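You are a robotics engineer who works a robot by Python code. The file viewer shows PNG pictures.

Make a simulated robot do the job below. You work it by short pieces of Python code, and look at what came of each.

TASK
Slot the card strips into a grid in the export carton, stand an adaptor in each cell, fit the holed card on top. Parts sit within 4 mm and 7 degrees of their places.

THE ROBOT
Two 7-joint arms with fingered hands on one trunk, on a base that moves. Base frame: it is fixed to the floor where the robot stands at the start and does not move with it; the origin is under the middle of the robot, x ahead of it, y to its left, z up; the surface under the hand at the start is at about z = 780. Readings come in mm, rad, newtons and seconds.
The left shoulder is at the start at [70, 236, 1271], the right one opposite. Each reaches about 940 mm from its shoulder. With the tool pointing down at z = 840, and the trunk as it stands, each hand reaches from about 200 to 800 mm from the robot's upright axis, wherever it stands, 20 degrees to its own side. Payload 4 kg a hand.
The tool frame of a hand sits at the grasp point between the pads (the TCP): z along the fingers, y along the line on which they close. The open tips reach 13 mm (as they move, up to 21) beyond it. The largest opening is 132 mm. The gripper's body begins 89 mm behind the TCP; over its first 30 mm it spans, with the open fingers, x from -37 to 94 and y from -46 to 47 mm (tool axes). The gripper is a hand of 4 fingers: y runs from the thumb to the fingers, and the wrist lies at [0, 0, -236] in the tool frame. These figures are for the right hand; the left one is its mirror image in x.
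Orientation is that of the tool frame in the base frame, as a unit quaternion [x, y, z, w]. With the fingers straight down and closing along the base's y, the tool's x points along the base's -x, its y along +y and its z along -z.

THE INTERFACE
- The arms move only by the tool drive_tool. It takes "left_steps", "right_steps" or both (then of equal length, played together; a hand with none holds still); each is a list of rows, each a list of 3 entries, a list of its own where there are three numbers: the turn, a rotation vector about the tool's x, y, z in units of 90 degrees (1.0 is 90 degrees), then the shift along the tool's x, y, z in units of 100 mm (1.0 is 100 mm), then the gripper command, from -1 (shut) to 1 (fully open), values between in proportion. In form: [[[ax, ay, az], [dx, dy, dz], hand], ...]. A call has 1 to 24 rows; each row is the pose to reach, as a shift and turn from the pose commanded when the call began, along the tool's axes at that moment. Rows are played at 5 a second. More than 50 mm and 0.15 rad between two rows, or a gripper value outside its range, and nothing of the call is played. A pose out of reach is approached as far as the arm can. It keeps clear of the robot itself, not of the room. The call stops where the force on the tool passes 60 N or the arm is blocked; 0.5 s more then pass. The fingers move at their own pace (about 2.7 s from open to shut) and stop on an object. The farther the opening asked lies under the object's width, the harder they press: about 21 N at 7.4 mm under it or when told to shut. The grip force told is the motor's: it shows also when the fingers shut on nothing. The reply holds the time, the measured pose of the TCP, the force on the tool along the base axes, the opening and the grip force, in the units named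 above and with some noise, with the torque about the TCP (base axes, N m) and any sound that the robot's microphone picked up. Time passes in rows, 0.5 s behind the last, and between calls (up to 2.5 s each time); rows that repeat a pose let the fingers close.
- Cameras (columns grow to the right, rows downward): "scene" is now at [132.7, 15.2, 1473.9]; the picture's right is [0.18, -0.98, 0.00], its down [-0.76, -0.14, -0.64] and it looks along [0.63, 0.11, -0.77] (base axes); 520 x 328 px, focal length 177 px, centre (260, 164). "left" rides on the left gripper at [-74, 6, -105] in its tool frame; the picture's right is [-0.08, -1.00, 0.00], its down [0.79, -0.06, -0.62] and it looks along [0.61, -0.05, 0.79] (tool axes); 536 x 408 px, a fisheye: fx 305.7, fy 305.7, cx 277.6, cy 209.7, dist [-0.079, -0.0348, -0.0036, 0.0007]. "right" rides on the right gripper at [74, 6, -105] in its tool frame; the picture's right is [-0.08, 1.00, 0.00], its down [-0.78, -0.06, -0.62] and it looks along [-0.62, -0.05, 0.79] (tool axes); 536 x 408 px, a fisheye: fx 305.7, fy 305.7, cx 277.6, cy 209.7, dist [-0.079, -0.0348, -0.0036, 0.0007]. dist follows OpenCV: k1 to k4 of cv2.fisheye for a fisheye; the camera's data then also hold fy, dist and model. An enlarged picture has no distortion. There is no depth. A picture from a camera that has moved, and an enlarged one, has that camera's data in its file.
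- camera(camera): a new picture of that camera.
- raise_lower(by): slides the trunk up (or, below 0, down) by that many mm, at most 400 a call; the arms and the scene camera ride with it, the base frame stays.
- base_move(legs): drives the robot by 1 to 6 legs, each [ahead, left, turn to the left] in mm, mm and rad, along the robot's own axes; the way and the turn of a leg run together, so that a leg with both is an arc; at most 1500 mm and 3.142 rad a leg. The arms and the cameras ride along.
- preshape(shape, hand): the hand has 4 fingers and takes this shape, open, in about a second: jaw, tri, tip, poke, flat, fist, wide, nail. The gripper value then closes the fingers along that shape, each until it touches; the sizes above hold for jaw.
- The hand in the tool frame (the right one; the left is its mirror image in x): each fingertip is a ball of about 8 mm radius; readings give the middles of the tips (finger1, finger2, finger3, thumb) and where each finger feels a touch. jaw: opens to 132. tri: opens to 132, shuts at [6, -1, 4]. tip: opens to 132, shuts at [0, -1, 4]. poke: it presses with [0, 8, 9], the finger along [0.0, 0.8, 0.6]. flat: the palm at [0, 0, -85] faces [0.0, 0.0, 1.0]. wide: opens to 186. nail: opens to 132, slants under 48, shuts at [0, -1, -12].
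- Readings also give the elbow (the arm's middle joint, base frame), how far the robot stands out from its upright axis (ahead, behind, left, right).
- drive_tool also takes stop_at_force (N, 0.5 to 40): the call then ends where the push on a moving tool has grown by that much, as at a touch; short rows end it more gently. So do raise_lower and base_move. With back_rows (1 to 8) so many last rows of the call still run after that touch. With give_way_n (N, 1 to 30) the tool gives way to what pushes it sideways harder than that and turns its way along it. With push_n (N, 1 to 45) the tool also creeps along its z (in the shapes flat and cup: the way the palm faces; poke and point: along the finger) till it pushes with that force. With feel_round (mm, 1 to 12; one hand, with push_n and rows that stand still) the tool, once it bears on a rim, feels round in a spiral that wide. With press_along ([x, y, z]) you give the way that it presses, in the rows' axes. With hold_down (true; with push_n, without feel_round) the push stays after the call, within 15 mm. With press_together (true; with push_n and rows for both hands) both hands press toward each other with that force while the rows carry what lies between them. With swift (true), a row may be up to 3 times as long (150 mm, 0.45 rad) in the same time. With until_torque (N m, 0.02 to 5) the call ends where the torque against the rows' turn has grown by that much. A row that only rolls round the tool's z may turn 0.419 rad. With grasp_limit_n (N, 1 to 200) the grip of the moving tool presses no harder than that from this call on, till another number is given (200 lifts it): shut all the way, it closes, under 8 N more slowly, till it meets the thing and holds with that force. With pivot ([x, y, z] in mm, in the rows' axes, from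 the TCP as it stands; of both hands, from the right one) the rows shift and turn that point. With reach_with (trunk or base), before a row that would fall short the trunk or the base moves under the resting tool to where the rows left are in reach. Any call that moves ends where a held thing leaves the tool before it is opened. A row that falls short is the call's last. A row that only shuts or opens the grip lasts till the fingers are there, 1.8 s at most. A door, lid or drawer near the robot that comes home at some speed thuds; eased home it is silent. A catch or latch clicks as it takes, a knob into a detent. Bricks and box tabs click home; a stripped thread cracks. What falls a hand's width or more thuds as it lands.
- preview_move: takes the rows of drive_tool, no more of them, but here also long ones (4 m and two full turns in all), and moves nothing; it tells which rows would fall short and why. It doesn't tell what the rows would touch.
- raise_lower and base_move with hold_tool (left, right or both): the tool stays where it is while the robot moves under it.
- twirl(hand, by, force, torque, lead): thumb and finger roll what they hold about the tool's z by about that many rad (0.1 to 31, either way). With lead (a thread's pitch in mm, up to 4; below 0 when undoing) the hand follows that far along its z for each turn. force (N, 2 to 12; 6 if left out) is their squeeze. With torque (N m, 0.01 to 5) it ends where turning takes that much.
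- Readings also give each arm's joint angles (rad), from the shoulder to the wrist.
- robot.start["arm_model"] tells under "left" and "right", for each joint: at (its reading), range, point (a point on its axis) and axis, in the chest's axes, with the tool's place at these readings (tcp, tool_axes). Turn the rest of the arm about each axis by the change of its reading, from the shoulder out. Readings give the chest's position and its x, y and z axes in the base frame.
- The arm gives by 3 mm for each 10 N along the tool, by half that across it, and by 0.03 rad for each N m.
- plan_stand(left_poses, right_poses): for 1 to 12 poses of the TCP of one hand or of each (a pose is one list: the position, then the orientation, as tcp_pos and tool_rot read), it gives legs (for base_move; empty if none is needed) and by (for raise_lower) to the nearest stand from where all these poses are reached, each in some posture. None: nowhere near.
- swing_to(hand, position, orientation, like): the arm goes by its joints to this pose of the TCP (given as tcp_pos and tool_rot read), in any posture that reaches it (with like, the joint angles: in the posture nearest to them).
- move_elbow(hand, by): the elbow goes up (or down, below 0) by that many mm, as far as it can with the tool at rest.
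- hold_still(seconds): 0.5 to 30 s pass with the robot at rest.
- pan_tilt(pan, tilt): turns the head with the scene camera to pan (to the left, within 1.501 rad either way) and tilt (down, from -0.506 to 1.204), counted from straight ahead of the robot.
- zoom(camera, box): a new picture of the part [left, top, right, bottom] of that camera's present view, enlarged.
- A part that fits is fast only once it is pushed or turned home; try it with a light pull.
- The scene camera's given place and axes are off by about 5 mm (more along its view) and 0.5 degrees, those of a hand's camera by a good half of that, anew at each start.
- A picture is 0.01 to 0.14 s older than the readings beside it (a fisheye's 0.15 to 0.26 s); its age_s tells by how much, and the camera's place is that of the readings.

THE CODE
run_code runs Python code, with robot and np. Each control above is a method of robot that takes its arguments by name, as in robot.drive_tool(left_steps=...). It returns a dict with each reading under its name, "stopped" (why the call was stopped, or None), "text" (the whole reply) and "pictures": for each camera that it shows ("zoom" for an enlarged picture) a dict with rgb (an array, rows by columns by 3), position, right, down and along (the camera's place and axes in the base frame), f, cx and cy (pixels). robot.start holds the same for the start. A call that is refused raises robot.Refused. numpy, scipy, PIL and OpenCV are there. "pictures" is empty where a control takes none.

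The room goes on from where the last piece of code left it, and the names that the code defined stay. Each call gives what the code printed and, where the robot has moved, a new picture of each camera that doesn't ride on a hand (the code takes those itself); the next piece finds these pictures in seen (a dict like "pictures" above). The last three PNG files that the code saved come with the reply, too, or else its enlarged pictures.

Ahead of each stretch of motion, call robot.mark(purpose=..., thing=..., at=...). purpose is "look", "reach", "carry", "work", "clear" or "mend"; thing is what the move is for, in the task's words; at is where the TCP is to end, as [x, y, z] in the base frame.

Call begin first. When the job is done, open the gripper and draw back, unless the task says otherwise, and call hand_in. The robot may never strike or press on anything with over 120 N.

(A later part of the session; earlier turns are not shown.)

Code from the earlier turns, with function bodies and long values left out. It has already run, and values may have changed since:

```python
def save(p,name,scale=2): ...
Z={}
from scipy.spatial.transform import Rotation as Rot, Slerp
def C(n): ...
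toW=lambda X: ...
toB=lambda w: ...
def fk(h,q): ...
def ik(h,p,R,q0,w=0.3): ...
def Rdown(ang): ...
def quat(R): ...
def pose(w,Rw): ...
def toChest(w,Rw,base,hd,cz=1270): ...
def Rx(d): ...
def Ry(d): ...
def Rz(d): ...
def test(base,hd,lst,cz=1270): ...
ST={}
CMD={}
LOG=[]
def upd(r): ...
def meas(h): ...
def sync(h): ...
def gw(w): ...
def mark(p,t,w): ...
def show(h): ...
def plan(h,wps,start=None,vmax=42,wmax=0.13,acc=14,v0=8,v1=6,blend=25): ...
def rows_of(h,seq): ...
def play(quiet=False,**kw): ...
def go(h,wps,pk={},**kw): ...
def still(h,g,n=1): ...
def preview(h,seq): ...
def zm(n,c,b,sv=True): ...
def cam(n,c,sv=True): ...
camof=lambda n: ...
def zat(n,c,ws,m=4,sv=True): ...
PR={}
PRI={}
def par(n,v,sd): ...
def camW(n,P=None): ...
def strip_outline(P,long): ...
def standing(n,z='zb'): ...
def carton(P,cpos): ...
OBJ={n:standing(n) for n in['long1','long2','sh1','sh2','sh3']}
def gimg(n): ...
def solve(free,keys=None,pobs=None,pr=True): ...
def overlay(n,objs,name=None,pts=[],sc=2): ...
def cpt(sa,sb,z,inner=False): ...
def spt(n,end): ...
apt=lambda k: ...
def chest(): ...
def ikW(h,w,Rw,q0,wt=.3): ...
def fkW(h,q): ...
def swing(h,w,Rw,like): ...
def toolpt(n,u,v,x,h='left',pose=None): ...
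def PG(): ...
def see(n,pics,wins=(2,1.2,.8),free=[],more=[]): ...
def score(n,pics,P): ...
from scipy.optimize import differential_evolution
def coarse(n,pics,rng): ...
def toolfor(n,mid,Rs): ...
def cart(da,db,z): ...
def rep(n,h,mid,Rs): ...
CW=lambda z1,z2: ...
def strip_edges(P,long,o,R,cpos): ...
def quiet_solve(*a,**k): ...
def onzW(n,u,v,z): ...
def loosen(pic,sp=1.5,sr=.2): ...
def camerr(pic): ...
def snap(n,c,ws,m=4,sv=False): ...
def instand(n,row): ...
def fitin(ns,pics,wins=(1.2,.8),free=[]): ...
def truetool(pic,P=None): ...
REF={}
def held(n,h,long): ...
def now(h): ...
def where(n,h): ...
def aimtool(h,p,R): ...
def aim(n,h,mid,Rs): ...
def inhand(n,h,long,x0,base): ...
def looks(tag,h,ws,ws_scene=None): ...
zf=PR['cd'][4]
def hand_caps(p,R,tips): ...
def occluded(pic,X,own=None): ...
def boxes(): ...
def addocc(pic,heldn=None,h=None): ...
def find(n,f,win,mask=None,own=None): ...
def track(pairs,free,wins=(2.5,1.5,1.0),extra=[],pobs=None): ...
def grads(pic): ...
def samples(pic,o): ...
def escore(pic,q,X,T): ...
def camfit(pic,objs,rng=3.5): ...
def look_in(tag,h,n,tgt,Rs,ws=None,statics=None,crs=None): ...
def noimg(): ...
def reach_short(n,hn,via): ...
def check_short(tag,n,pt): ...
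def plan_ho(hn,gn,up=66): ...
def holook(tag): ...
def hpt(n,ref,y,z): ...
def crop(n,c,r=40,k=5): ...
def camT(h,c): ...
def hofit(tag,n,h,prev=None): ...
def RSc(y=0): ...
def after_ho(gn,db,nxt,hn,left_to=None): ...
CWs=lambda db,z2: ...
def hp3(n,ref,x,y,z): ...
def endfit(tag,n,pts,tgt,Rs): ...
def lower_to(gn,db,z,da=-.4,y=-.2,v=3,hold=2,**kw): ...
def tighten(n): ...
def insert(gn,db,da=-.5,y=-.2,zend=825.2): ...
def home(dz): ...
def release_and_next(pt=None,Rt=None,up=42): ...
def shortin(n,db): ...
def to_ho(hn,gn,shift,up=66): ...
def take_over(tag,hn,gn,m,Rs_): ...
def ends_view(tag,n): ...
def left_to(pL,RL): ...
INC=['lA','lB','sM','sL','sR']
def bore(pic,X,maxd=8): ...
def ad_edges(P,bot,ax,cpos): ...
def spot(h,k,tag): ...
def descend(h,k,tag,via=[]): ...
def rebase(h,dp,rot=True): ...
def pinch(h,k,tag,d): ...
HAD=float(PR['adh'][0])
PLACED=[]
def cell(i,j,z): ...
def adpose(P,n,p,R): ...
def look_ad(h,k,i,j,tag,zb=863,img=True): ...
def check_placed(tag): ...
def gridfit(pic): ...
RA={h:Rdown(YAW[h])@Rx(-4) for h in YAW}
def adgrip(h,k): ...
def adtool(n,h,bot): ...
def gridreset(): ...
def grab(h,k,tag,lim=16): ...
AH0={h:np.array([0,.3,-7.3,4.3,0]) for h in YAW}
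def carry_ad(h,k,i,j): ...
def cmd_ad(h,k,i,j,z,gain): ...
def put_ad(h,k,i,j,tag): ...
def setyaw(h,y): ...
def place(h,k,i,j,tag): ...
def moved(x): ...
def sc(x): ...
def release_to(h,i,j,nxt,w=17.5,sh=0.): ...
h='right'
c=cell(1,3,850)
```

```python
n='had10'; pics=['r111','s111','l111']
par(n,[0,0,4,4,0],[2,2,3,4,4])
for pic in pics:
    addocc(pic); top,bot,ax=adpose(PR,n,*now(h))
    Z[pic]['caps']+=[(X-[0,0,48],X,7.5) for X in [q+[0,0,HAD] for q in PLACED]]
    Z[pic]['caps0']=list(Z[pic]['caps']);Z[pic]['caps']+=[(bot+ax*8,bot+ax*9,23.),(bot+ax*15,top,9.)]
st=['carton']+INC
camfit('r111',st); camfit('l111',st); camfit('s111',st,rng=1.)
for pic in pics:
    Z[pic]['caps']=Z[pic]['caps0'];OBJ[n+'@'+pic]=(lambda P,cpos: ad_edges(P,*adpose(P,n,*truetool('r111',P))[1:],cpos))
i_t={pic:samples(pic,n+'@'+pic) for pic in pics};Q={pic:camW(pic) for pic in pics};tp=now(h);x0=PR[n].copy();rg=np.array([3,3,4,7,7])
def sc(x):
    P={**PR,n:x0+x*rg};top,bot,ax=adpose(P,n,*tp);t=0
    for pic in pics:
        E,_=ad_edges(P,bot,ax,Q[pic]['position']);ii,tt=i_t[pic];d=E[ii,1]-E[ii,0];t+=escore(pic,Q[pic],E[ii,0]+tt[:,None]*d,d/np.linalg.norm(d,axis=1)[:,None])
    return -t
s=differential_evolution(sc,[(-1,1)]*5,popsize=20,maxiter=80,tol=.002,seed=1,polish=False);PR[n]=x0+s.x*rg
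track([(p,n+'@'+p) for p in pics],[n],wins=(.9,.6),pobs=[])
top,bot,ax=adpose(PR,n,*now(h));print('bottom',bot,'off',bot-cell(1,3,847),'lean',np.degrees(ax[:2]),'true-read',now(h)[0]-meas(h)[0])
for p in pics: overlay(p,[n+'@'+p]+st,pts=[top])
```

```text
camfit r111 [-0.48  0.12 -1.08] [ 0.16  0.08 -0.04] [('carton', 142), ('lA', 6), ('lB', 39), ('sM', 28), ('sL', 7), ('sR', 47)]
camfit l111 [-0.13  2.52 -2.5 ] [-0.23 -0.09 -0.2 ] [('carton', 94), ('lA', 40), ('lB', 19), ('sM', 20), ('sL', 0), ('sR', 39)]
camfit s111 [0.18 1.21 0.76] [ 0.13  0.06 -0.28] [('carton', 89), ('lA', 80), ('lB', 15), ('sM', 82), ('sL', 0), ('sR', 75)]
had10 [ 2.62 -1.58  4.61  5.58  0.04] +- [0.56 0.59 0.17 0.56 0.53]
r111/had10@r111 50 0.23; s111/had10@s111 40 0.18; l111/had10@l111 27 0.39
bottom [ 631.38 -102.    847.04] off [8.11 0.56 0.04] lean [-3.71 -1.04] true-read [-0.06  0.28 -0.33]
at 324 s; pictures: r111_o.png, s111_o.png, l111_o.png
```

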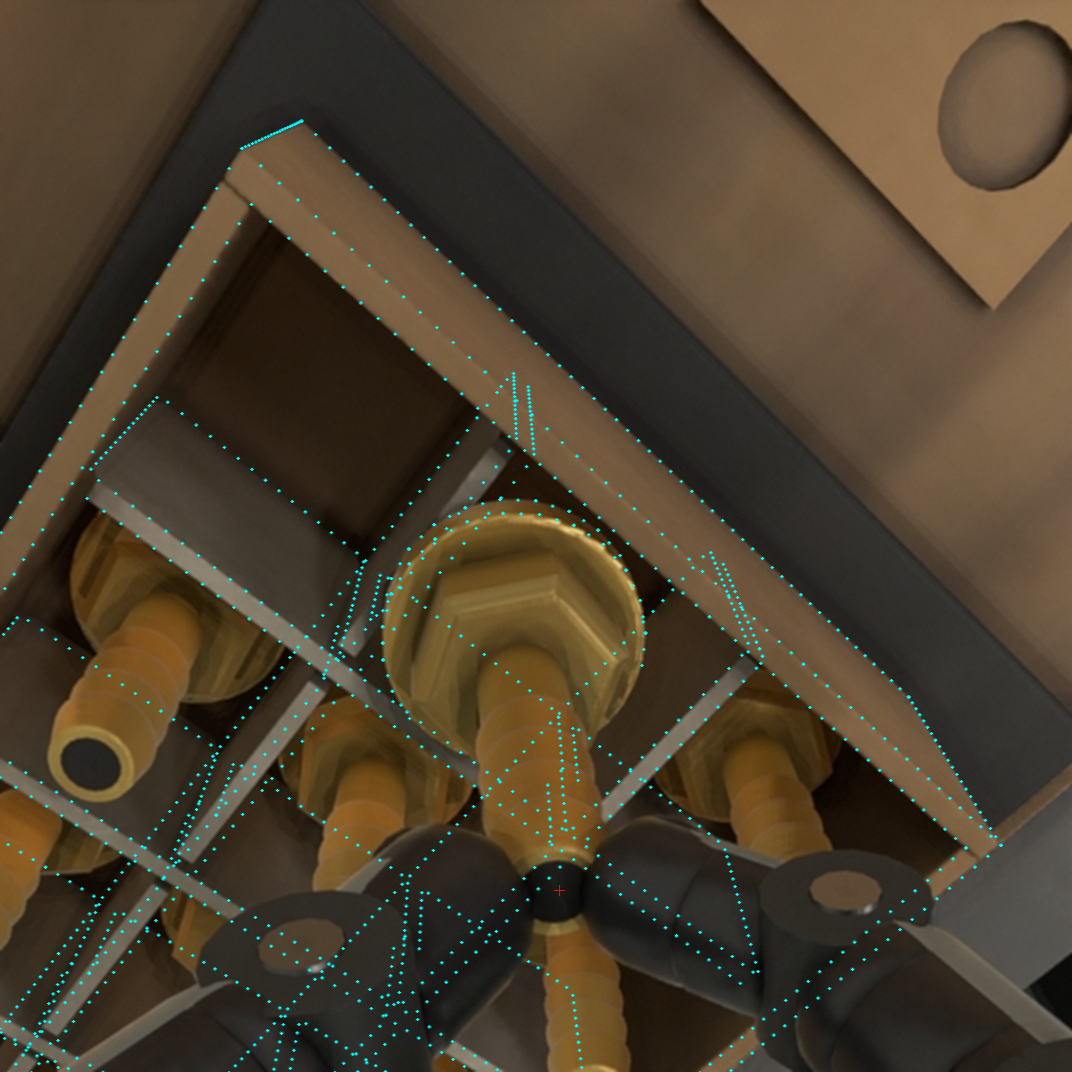

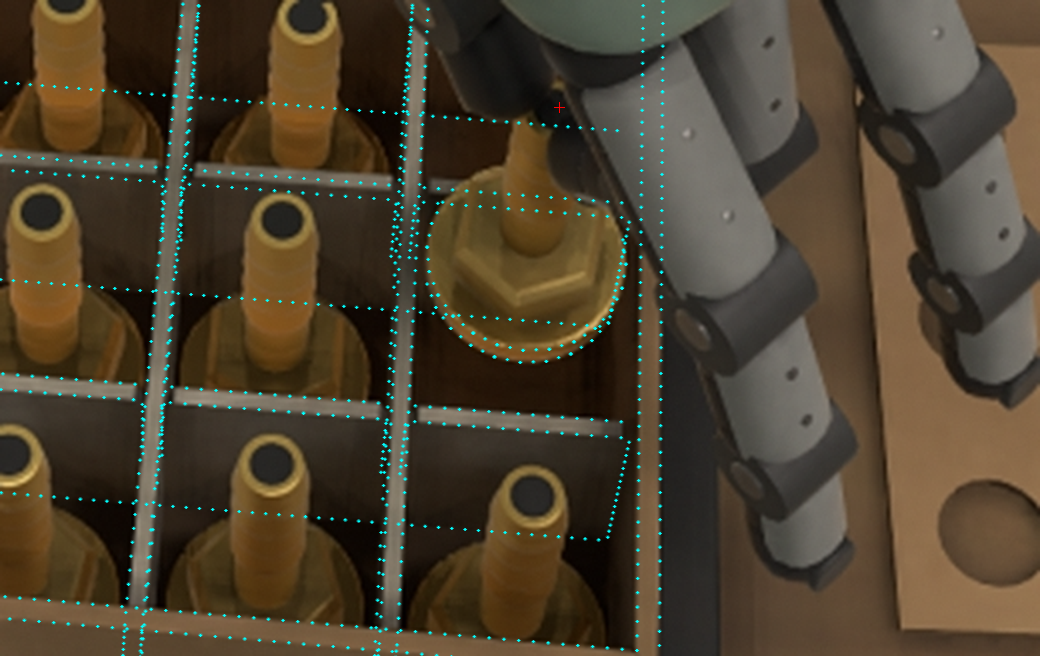

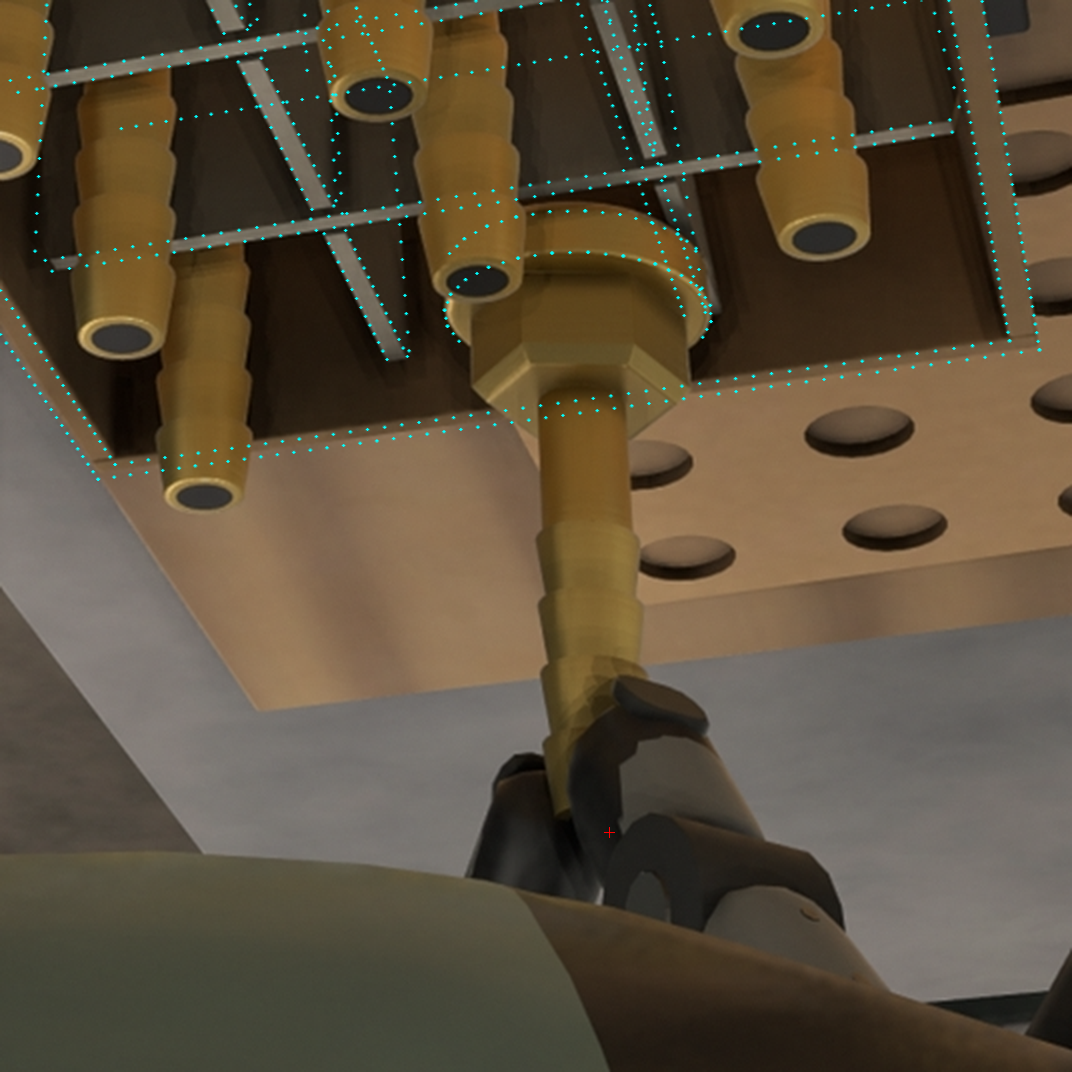

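```python
h='right';k='ad10';i,j=1,3
pa,Ra=cmd_ad(h,k,i,j,850.5,.8); p0=CMD[h][0]; print(p0,pa)
mark('mend','adaptor',cmd_ad(h,k,i,j,zf,.8)[0])
seq=plan(h,[(p0+[0,0,3.5],None,-1,2),(pa,Ra,-1,2)],v0=1.5,v1=1.2,blend=1,wmax=.02); print(len(seq))
play(**{h:seq+[seq[-1]]*3})
def look3(tag,zb,k='ad10',i=1,j=3,h='right',rg=np.array([2,2,2,5,5]),ov=True):
    n='h'+k;c=cell(i,j,850);pics=['r'+tag,'s'+tag,'l'+tag]
    snap(pics[0],'right',[c+[s*50,u*50,0] for s in(-1,1) for u in(-1,1)]+[CMD[h][0]+[0,0,12]]); REF[h]=pics[0]
    snap(pics[1],'scene',[c+[s*60,u*70,0] for s in(-1,1) for u in(-1,1)]+[CMD[h][0]+[0,0,10]])
    snap(pics[2],'left',[c+[s*70,u*50,0] for s in(-1,1) for u in(-1,1)]+[CMD[h][0]+[0,0,12]])
    for pic in pics:
        addocc(pic); top,bot,ax=adpose(PR,n,*now(h))
        Z[pic]['caps']+=[(X-[0,0,48],X,7.5) for X in [q+[0,0,HAD] for q in PLACED]]
        Z[pic]['caps0']=list(Z[pic]['caps']);Z[pic]['caps']+=[(bot+ax*8,bot+ax*9,23.),(bot+ax*15,top,9.)]
    st=['carton']+INC
    camfit(pics[0],st); camfit(pics[2],st); camfit(pics[1],st,rng=.8)
    for pic in pics:
        Z[pic]['caps']=Z[pic]['caps0'];OBJ[n+'@'+pic]=(lambda P,cpos: ad_edges(P,*adpose(P,n,*truetool(pics[0],P))[1:],cpos))
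    i_t={pic:samples(pic,n+'@'+pic) for pic in pics};Q={pic:camW(pic) for pic in pics};tp=now(h);x0=PR[n].copy()
    def sc(x):
        P={**PR,n:x0+x*rg};top,bot,ax=adpose(P,n,*tp);t=0
        for pic in pics:
            E,_=ad_edges(P,bot,ax,Q[pic]['position']);ii,tt=i_t[pic];d=E[ii,1]-E[ii,0];t+=escore(pic,Q[pic],E[ii,0]+tt[:,None]*d,d/np.linalg.norm(d,axis=1)[:,None])
        return -t
    s=differential_evolution(sc,[(-1,1)]*5,popsize=20,maxiter=80,tol=.002,seed=1,polish=False);PR[n]=x0+s.x*rg; PRI[n]=(x0,np.array([1,1,1,3,3.]))
    track([(p,n+'@'+p) for p in pics],[n],wins=(.9,.6),pobs=[])
    top,bot,ax=adpose(PR,n,*now(h));print('bottom',bot,'off',bot-cell(i,j,zb),'lean',np.degrees(ax[:2]),'true-cmd',now(h)[0]-CMD[h][0],'true-read',now(h)[0]-meas(h)[0])
    if ov:
        for p in pics: overlay(p,[n+'@'+p]+st,pts=[top])
look3('112',850.5)
```

```text
[ 623.95 -102.59  921.7 ] [ 620.68 -101.71  925.41]
74
right W[ 621.9  -103.43  926.8 ] err[ 1.22 -1.72  1.39] rot[ 0.09 -0.21 -0.09] F[ 0.49 -0.12 -1.4 ] open 7.7 gf 15.8 q[ 1.84  0.07 -2.    1.76 -1.2   0.26 -0.78] stop=None t=340.6
  | right_touch: [-, [0.8, 4.7, 4.7], -, [1.6, -7.3, 4.7]]
camfit r112 [-0.36  0.28 -1.64] [ 0.08 -0.03 -0.06] [('carton', 165), ('lA', 4), ('lB', 77), ('sM', 46), ('sL', 11), ('sR', 49)]
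camfit l112 [ 0.55  2.42 -2.54] [-0.26 -0.06 -0.32] [('carton', 121), ('lA', 51), ('lB', 53), ('sM', 36), ('sL', 0), ('sR', 41)]
camfit s112 [0.32 1.34 0.04] [ 0.1   0.06 -0.25] [('carton', 174), ('lA', 82), ('lB', 56), ('sM', 83), ('sL', 90), ('sR', 71)]
had10 [ 2.17 -2.09  5.24  4.66 -0.13] +- [0.59 0.49 0.14 0.46 0.55]
r112/had10@r112 46 0.09; s112/had10@s112 43 0.14; l112/had10@l112 31 0.16
bottom [ 623.01 -102.56  850.7 ] off [-0.26 -0.01  0.2 ] lean [0.44 0.51] true-cmd [0.21 0.21 0.59] true-read [-1.01  1.92 -0.79]
at 341 s; pictures: scene, r112_o.png, s112_o.png, l112_o.png
```

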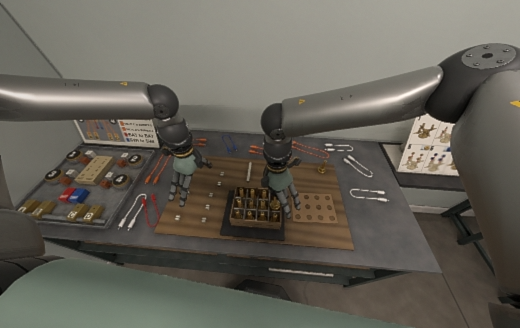

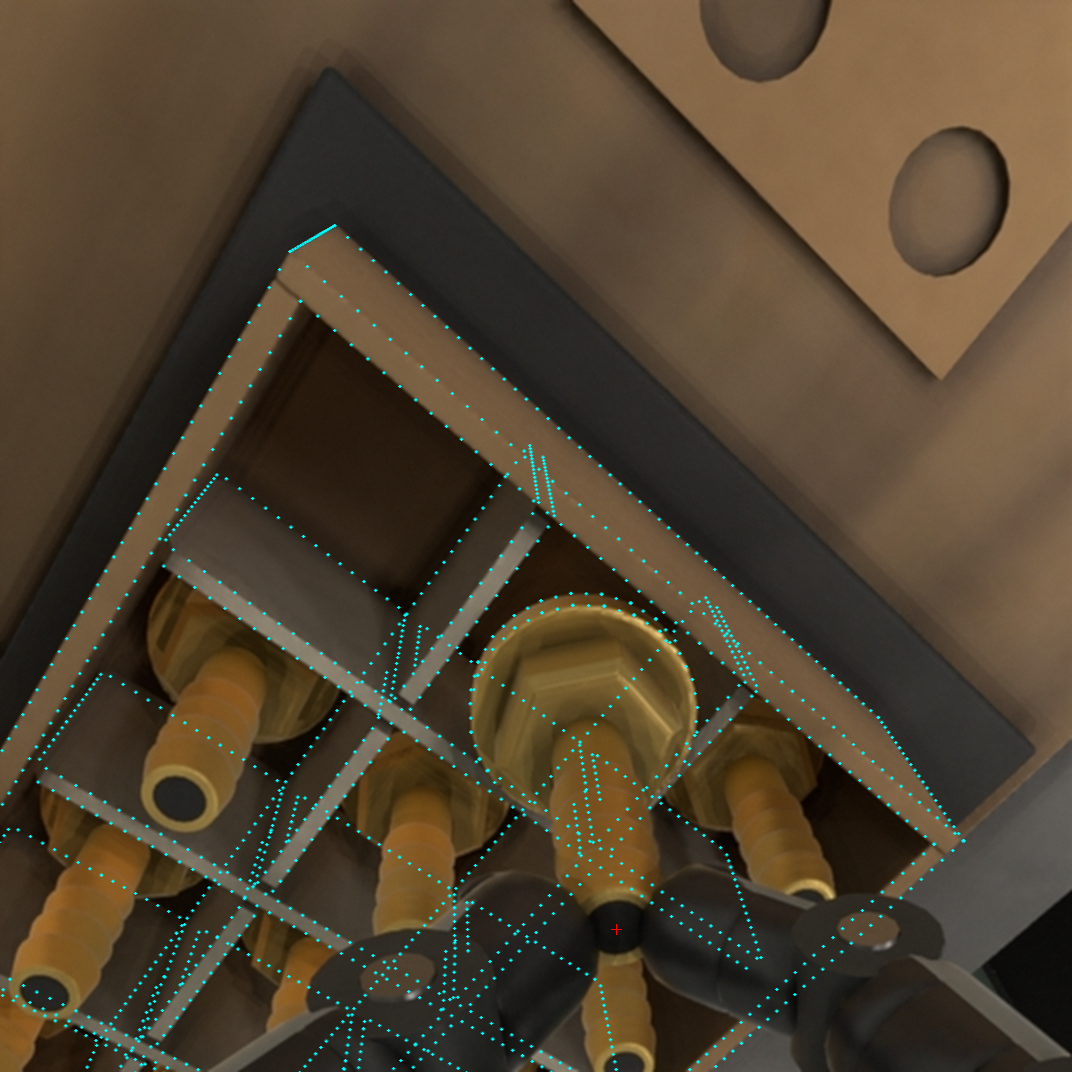

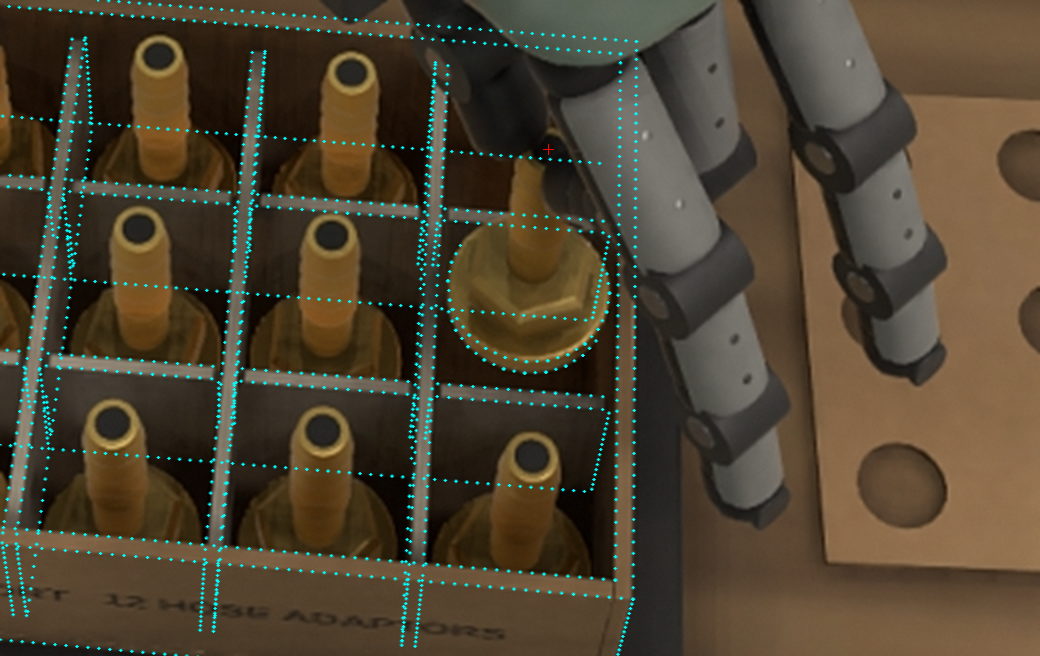

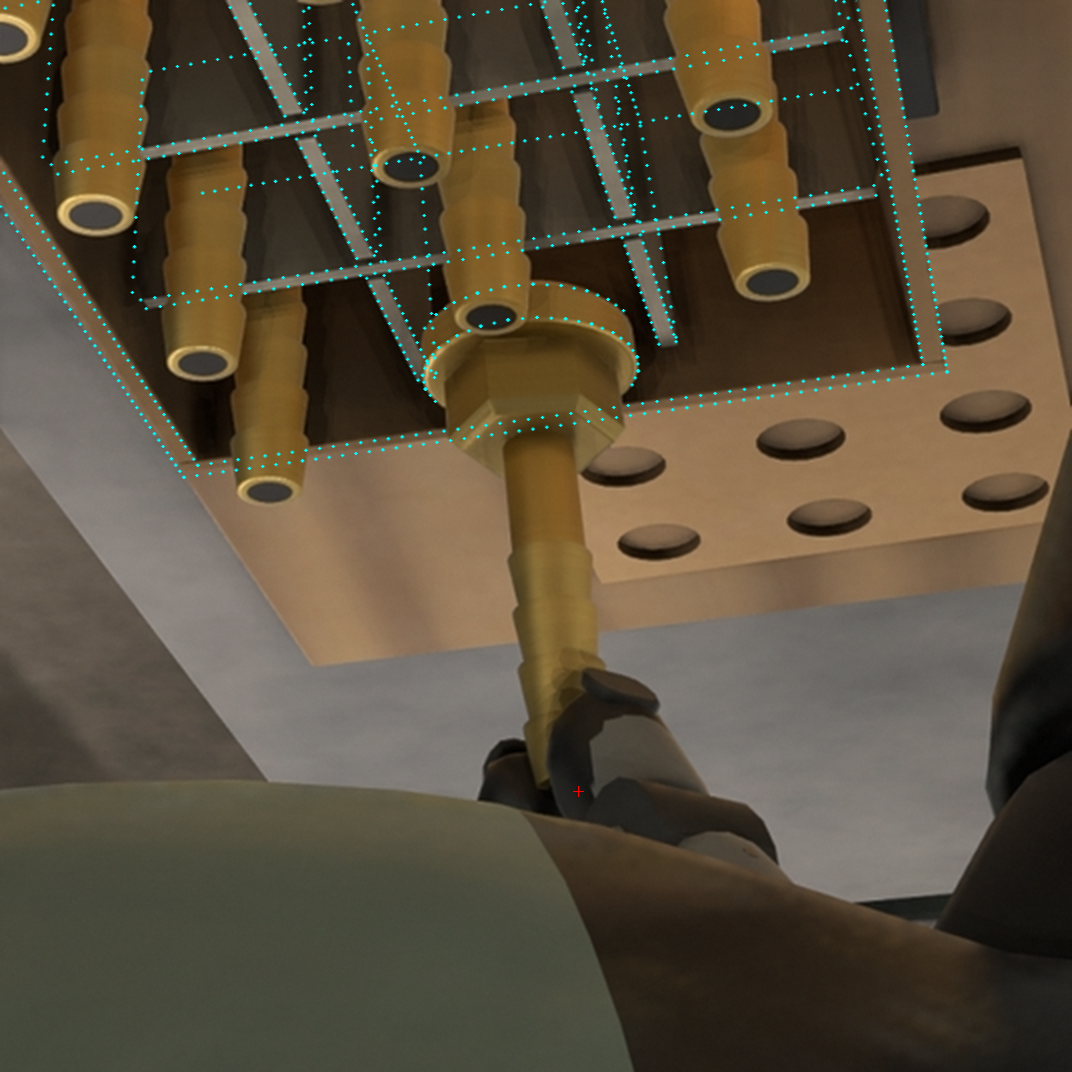

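```python
pb,Rb=cmd_ad(h,k,i,j,zf+5,.9); pc,_=cmd_ad(h,k,i,j,zf-1.5,.9); p0,R0=CMD[h]
pb[:2]=pc[:2]=p0[:2]
mark('carry','adaptor',pc)
seq=plan(h,[(p0-[0,0,8],R0,-1,3),(pb,R0,-1,5),(pc,R0,-1,1.8)],v0=2,v1=1.2,blend=1); print(len(seq))
r=play(**{h:seq+[seq[-1]]},stop_at_force=3.5); print('bottom by reading',adpose(PR,'had10',*meas(h))[1]-cell(i,j,zf))
for tgt,yaw in [('ad12',225),('ad12',200),('ad12',180)]:
    setyaw('right',yaw); pt=adgrip(h,tgt)
    s_=plan(h,[(pc+[0,0,26],None,gw(20),12),([pt[0],pt[1],900],RA[h],gw(26),42),(pt+[0,0,29],None,gw(26),10),(pt,None,None,8)],blend=13,v0=4,v1=3,acc=13); print(yaw); preview(h,s_)
setyaw('right',225)
```

```text
14
STOPPED stopped in row 15 (right hand): the force on the tool changed by as much as was asked; the commanded pose now lies on the row's line, as far along as the tool got
right W[ 620.42 -103.17  878.2 ] err[0. 0. 0.] rot[0. 0. 0.] F[-0.12  0.34  0.5 ] open 7.7 gf 16.8 q[ 1.75  0.05 -2.05  1.71 -1.15  0.18 -0.81] stop=stopped in row 15 (right hand): the force on the tool changed by as much as was asked; the commanded pose now lies on the row's line, as far along as the tool got t=344.1
  | right_touch: [-, [0.8, 4.4, 5.1], -, [1.0, -7.5, 4.2]]
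bottom by reading [-0.77 -1.78  1.56]
225
every row is in reach
right fingertips at the last pose, as now bent (base frame): [[887.0, -193.0, 852.0], [903.0, -122.0, 846.0], [847.0, -170.0, 853.0], [914.0, -103.0, 846.0]]
200
every row is in reach
right fingertips at the last pose, as now bent (base frame): [[855.0, -176.0, 852.0], [900.0, -119.0, 846.0], [829.0, -139.0, 853.0], [918.0, -107.0, 846.0]]
180
every row is in reach
right fingertips at the last pose, as now bent (base frame): [[837.0, -155.0, 852.0], [898.0, -116.0, 846.0], [825.0, -110.0, 853.0], [920.0, -111.0, 847.0]]
at 344 s; pictures: scene
```

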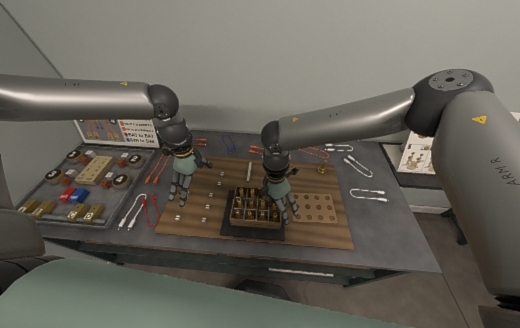

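```python
_play0=play
def play(quiet=False,**kw):
    hs=[h for h in('left','right') if h in kw]; n0=len(LOG); r=_play0(quiet=quiet,**kw)
    if any('out of reach' in t for t in LOG[n0:]):
        for h in hs: sync(h)
        raise RuntimeError('a row fell short')
    return r
def release_to(h,i,j,nxt,w=17.5,sh=0.,up=38):
    p,R=CMD[h];PLACED.append(cell(i,j,zf));mark('clear','adaptor',p+[0,0,30]); p=p+R[:,1]*sh; ST.pop(h+'_touch',None)
    play(quiet=True,**{h:[(p+[0,0,.5],R,gw(w)),(p+[0,0,.8],R,gw(w)),(p+[0,0,1.8],R,gw(w))]}); print('open',ST[h+'_opening'],ST.get(h+'_touch'))
    if nxt is None: return
    pt=adgrip(h,nxt);mark('reach','adaptor',pt);zt_=p[2]+up
    seq=plan(h,[([p[0],p[1],zt_],None,gw(w),12),([pt[0],pt[1],zt_],RA[h],gw(26),42),(pt+[0,0,29],None,gw(26),10)],blend=13,v0=4,v1=3,acc=13)
    play(**{h:seq+[seq[-1]]})
release_to('right',1,3,'ad12',w=20,up=25)
check_placed('113')
print(spot('right','ad12','113')); pt=adgrip('right','ad12'); preview('right',plan('right',[(pt+[1,1,-3],RA['right'],None,7)]))
save(Z['s113'],'s113.png')
```

```text
open 22.1 None
right W[ 854.23 -327.12  878.5 ] err[-0.91 -1.16 -1.79] rot[-0.22 -0.06 -0.05] F[ 0.22 -0.36  0.2 ] open 27.5 gf 0.1 q[ 1.62  0.04 -2.39  0.62 -1.14  0.65 -1.75] stop=None t=349.9
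stem tops off their cell middles [[-2.4, -0.1], [-0.4, -0.4], [0.5, 0.1], [0.2, -0.3], [2.1, 1.1], [-0.7, -0.2], [-1.3, 0.6], [0.4, -0.3], [0.4, -0.6], [-1.6, -1.4], [0.4, -0.0]]
(array([ 858.39, -326.45,  858.74]), array([ 1.9 , -3.71, 20.72]))
every row is in reach
right fingertips at the last pose, as now bent (base frame): [[875.0, -211.0, 866.0], [897.0, -131.0, 844.0], [836.0, -187.0, 866.0], [920.0, -94.0, 843.0]]
at 350 s; pictures: scene, s113.png
```

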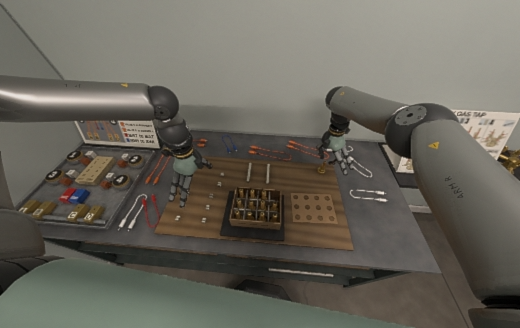

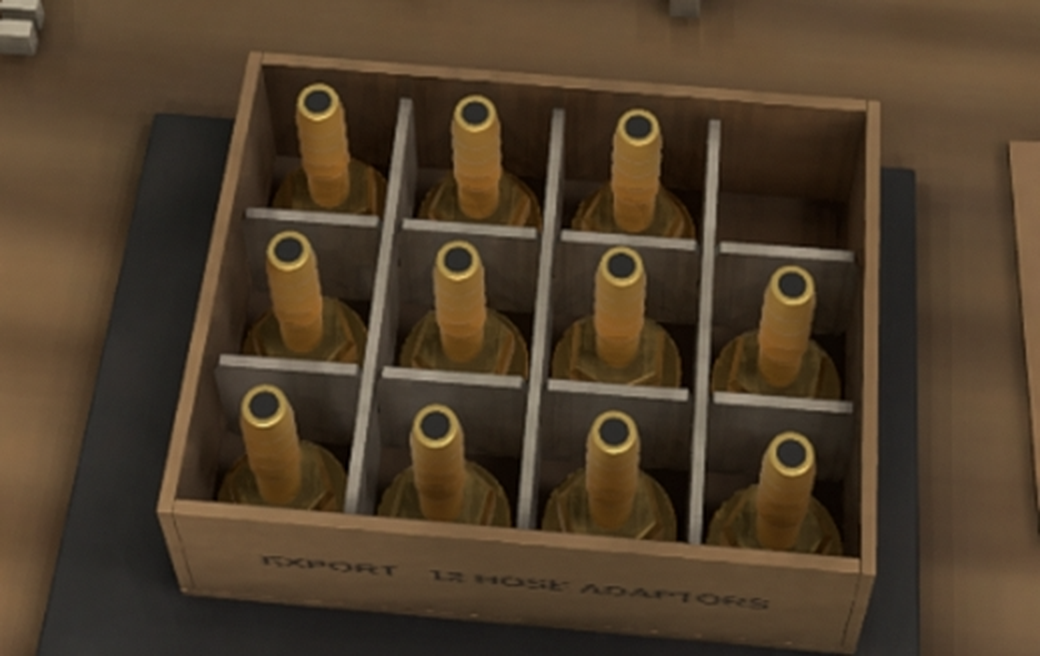

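```python
DEP=10.; WANT=np.array([0,0,-6.]); AH0['right'][2]=-6.
grab('right','ad12','114')
place('right','ad12',2,3,'115')
```

```text
right W[ 856.24 -326.07  852.2 ] err[-1.78  0.75 -0.59] rot[-0.06 -0.02 -0.05] F[-0.66  0.26  0.  ] open 27.5 gf 0.1 q[ 1.55 -0.   -2.46  0.52 -1.08  0.71 -1.74] stop=None t=351.3
ad12 in tool [ 1.28 -0.59 -4.65] left to correct [ 1.26 -0.56 -1.39]
right W[ 856.55 -326.04  851.3 ] err[-2.41  1.2  -0.79] rot[ 0.29 -0.09 -0.17] F[ 0.9  -0.12 -0.6 ] open 9.2 gf 15.8 q[ 1.54 -0.   -2.47  0.51 -1.08  0.73 -1.74] stop=None t=353.7
  | right_touch: [-, [0.5, 6.6, 4.3], -, [0.3, -7.2, 4.4]]
[[23.5, 85.0, 1.6], [-0.1, 11.3, 5.1], [-23.9, 82.8, 2.2], [-0.5, -14.2, 3.6]]
right W[ 666.23 -102.71  927.9 ] err[-1.54 -0.07  1.  ] rot[ 0.22  0.12 -0.06] F[ 0.24  0.56 -1.4 ] open 9.2 gf 16.2 q[ 1.83  0.06 -2.01  1.6  -1.2   0.29 -0.92] stop=None t=358.2
  | right_touch: [-, [-0.4, 5.4, 4.6], -, [-0.6, -7.0, 4.3]]
[[23.1, 82.5, 1.7], [-0.1, 11.3, 5.1], [-22.8, 78.6, 2.5], [-0.5, -14.2, 3.6]]
camfit r115a [-0.24  0.37 -0.36] [ 0.14 -0.01  0.01] [('carton', 239), ('lA', 17), ('lB', 4), ('sM', 18), ('sL', 1), ('sR', 4)]
had12 [ 2.51  0.01 -9.37  4.22 -0.27] +- [0.32 0.24 0.19 0.23 0.3 ]
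r115a/had12@r115a 48 0.13; s115a/had12@s115a 43 0.33
bottom off [ 0.06 -0.01  2.17] lean [ 0.32 -0.47] true-cmd [-1.42  0.78 -1.16] true-read [ 0.12  0.86 -2.16]
  | right_touch: [-, [0.7, 6.7, 3.6], -, [0.5, -6.6, 4.0]]
camfit r115b [-0.28  0.29 -0.78] [ 0.16 -0.05 -0.15] [('carton', 139), ('lA', 32), ('lB', 42), ('sM', 29), ('sL', 18), ('sR', 35)]
had12 [ 2.72  0.04 -9.19  6.51 -1.59] +- [0.36 0.28 0.36 0.36 0.84]
r115b/had12@r115b 8 1.52; s115b/had12@s115b 2 2.91
bottom off [2.19 4.44 1.38] lean [-0.86 -2.71] true-cmd [0.19 1.75 0.77] true-read [0.75 0.48 0.54]
STOPPED stopped in row 11 (right hand): the force on the tool changed by as much as was asked; the commanded pose now lies on the row's line, as far along as the tool got
right W[ 664.71 -103.47  864.  ] err[0. 0. 0.] rot[0. 0. 0.] F[ 0.1  -0.44  0.9 ] open 9.1 gf 15.2 q[ 1.72 -0.02 -2.09  1.5  -1.17  0.23 -0.94] stop=stopped in row 11 (right hand): the force on the tool changed by as much as was asked; the commanded pose now lies on the row's line, as far along as the tool got t=363.9
  | right_touch: [-, [0.2, 5.9, 4.3], -, [0.1, -6.8, 3.9]]
None bottom by reading [-0.96 -2.2   1.98]
at 364 s; pictures: scene, view.png
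```

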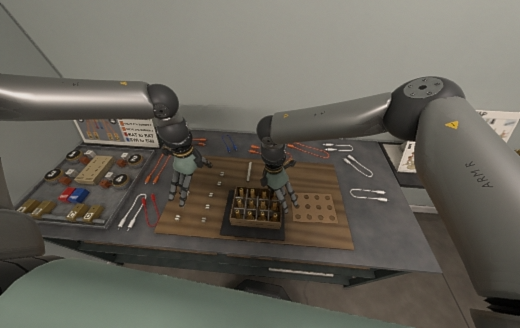

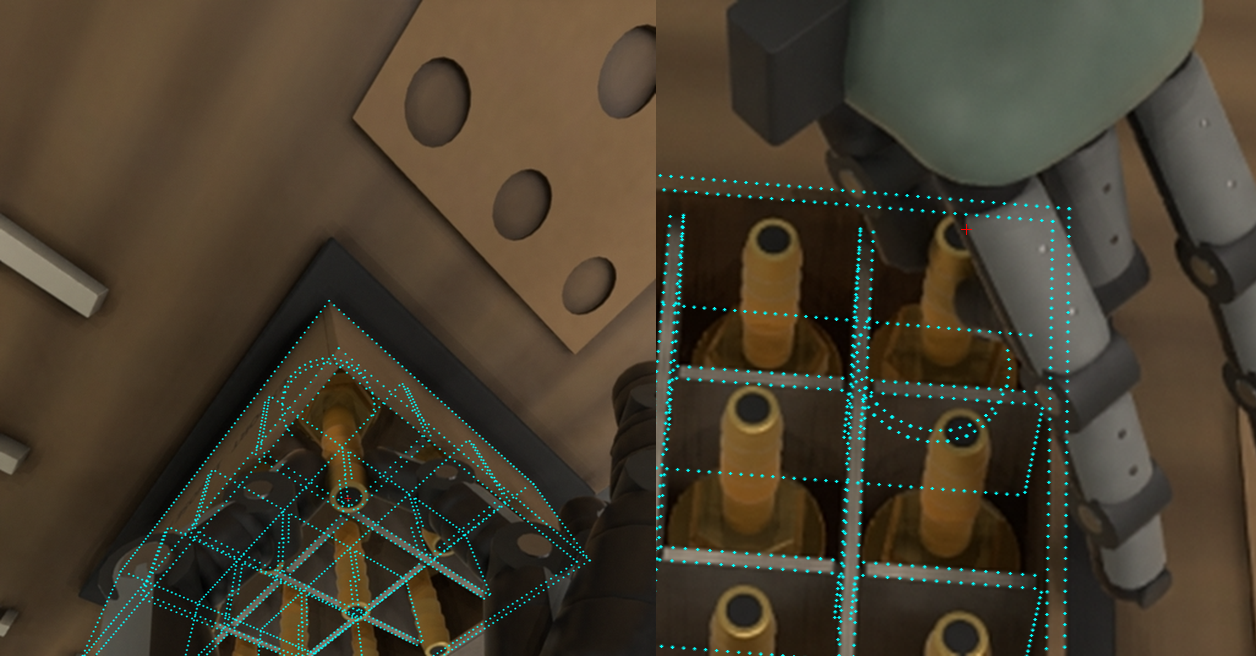

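```python
CP=[np.array([a,b,791.]) for a,b in [(590,-178),(598,-356),(724,-172),(732,-350)]]
snap('s116','scene',CP,m=8); snap('r116','right',[np.array([a,b,791.]) for a,b in [(590,-178),(640,-300),(724,-172),(732,-300),(700,-100),(600,-110)]],m=8)
save(Z['s116'],'s116.png'); save(Z['r116'],'r116.png')
print(PR['cd'],PR['zb'],PR['sd']); print(list(OBJ.keys())[:20])
```

```text
[184.86 140.06   3.88 798.59 801.33 855.64] [788.83] [ 45.68   3.11  45.     3.59   1.61 175.7  130.55]
['long1', 'long2', 'sh1', 'sh2', 'sh3', 'carton', 'H1@l26', 'H1@s26', 'H1@l27', 'H1@s27', 'H1@l28', 'H1@s28', 'H1@s29', 'H1@l30', 'H1@s30', 'lA', 'H2@l35', 'H2@s35', 'H2@l36', 'H2@s36']
at 364 s; pictures: s116.png, r116.png
```

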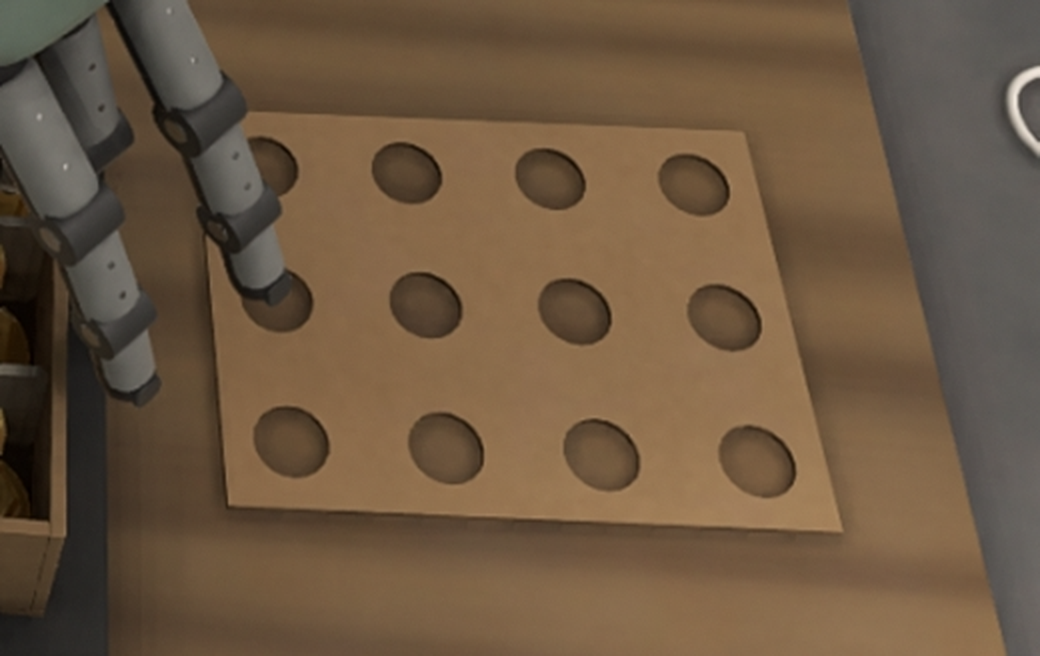

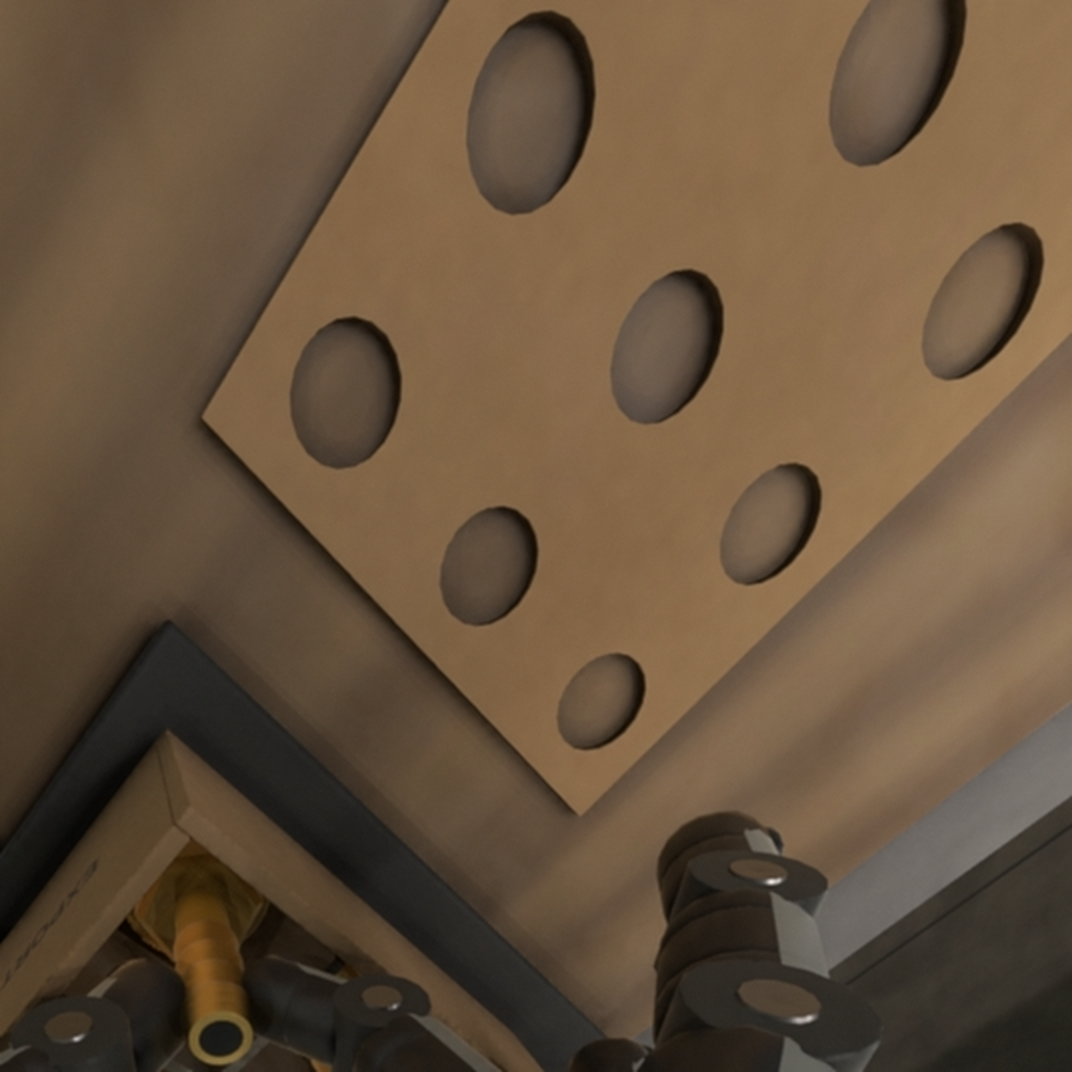

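```python
def card_geo(P,c,Rc,cpos):
    """c: middle of the top face; Rc: columns a (short way), b (long way), up"""
    L,Wd,Rh,t,pit=P['kd'];E=[];V=[];cl=Rc.T@(cpos-c)
    K=np.array([[-Wd/2,-L/2,0],[Wd/2,-L/2,0],[Wd/2,L/2,0],[-Wd/2,L/2,0]]);Nn=np.array([[0,-1,0],[1,0,0],[0,1,0],[-1,0,0]])
    for m in range(4):
        E.append([K[m],K[(m+1)%4]]);V.append(True)
        d=cl-K[m]; E.append([K[m]-[0,0,t],K[(m+1)%4]-[0,0,t]]);V.append(Nn[m]@d/abs(d[2])>.5)
    th=np.arange(17)*2*np.pi/16;D=np.c_[np.cos(th),np.sin(th),0*th]
    for i in range(3):
        for j in range(4):
            o=np.array([(i-1)*pit,(1.5-j)*pit,0]);T=o+D*Rh*1.01;d=cl-o
            for m in range(16):
                nn=-(D[m]+D[m+1])/2;s=nn@d/abs(d[2])
                E.append([T[m],T[m+1]]);V.append(s<.0 or s>.6)
                E.append([T[m]-[0,0,t],T[m+1]-[0,0,t]]);V.append(s>.6)
    return np.array(E)@Rc.T+c,np.array(V)
def cardpose(P,n='card'):
    x=P[n];return x[:3].copy(),Rot.from_rotvec(np.radians([x[4],x[5],0])).as_matrix()@Rz(x[3])
OBJ['card']=lambda P,cpos: card_geo(P,*cardpose(P),cpos)
par('kd',[174.5,129.5,10.8,2.8,45],[1,1,.6,.8,.05]); par('card',[661,-264,791.6,2.5,0,0],[6,6,1.,2,.01,.01])
for pic in ['s116','r116']: addocc(pic)
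PR[Z['s116']['pg']]=np.array([-.42,.15,-.1,-.02,-.02,.1])
def coarse(pics,name,obj,rg,seed=1):
    i_t={pic:samples(pic,obj) for pic in pics};Q={pic:camW(pic) for pic in pics};x0=PR[name].copy();rg=np.array(rg,float)
    def sc(x):
        P={**PR,name:x0+x*rg};t=0
        for pic in pics:
            E,_=OBJ[obj](P,Q[pic]['position']);ii,tt=i_t[pic];d=E[ii,1]-E[ii,0];t+=escore(pic,Q[pic],E[ii,0]+tt[:,None]*d,d/np.linalg.norm(d,axis=1)[:,None])
        return -t
    s=differential_evolution(sc,[(-1,1)]*len(rg),popsize=10,maxiter=40,tol=.003,seed=seed,polish=False);PR[name]=x0+s.x*rg; print('coarse',name,PR[name])
coarse(['s116'],'card','card',[8,8,0,3,0,0])
camfit('r116',['card','carton'])
track([('s116','card'),('r116','card'),('r116','carton')],['card','kd',Z['r116']['pg']],wins=(1.2,.8,.6),pobs=[])
overlay('s116',['card']);overlay('r116',['card','carton'])
```

```text
coarse card [ 659.91 -264.3   791.6     2.52    0.      0.  ]
camfit r116 [-1.88  0.41 -1.36] [ 0.05 -0.09 -0.09] [('card', 255), ('carton', 89)]
card [ 660.05 -264.37  791.62    2.59    0.     -0.  ] +- [0.13 0.08 0.26 0.05 0.01 0.01]
kd [174.77 130.08  10.94   3.14  45.  ] +- [0.17 0.14 0.04 0.17 0.03]
s116/card 351 0.09; r116/card 254 0.12; r116/carton 89 0.11
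at 364 s; pictures: s116_o.png, r116_o.png
```

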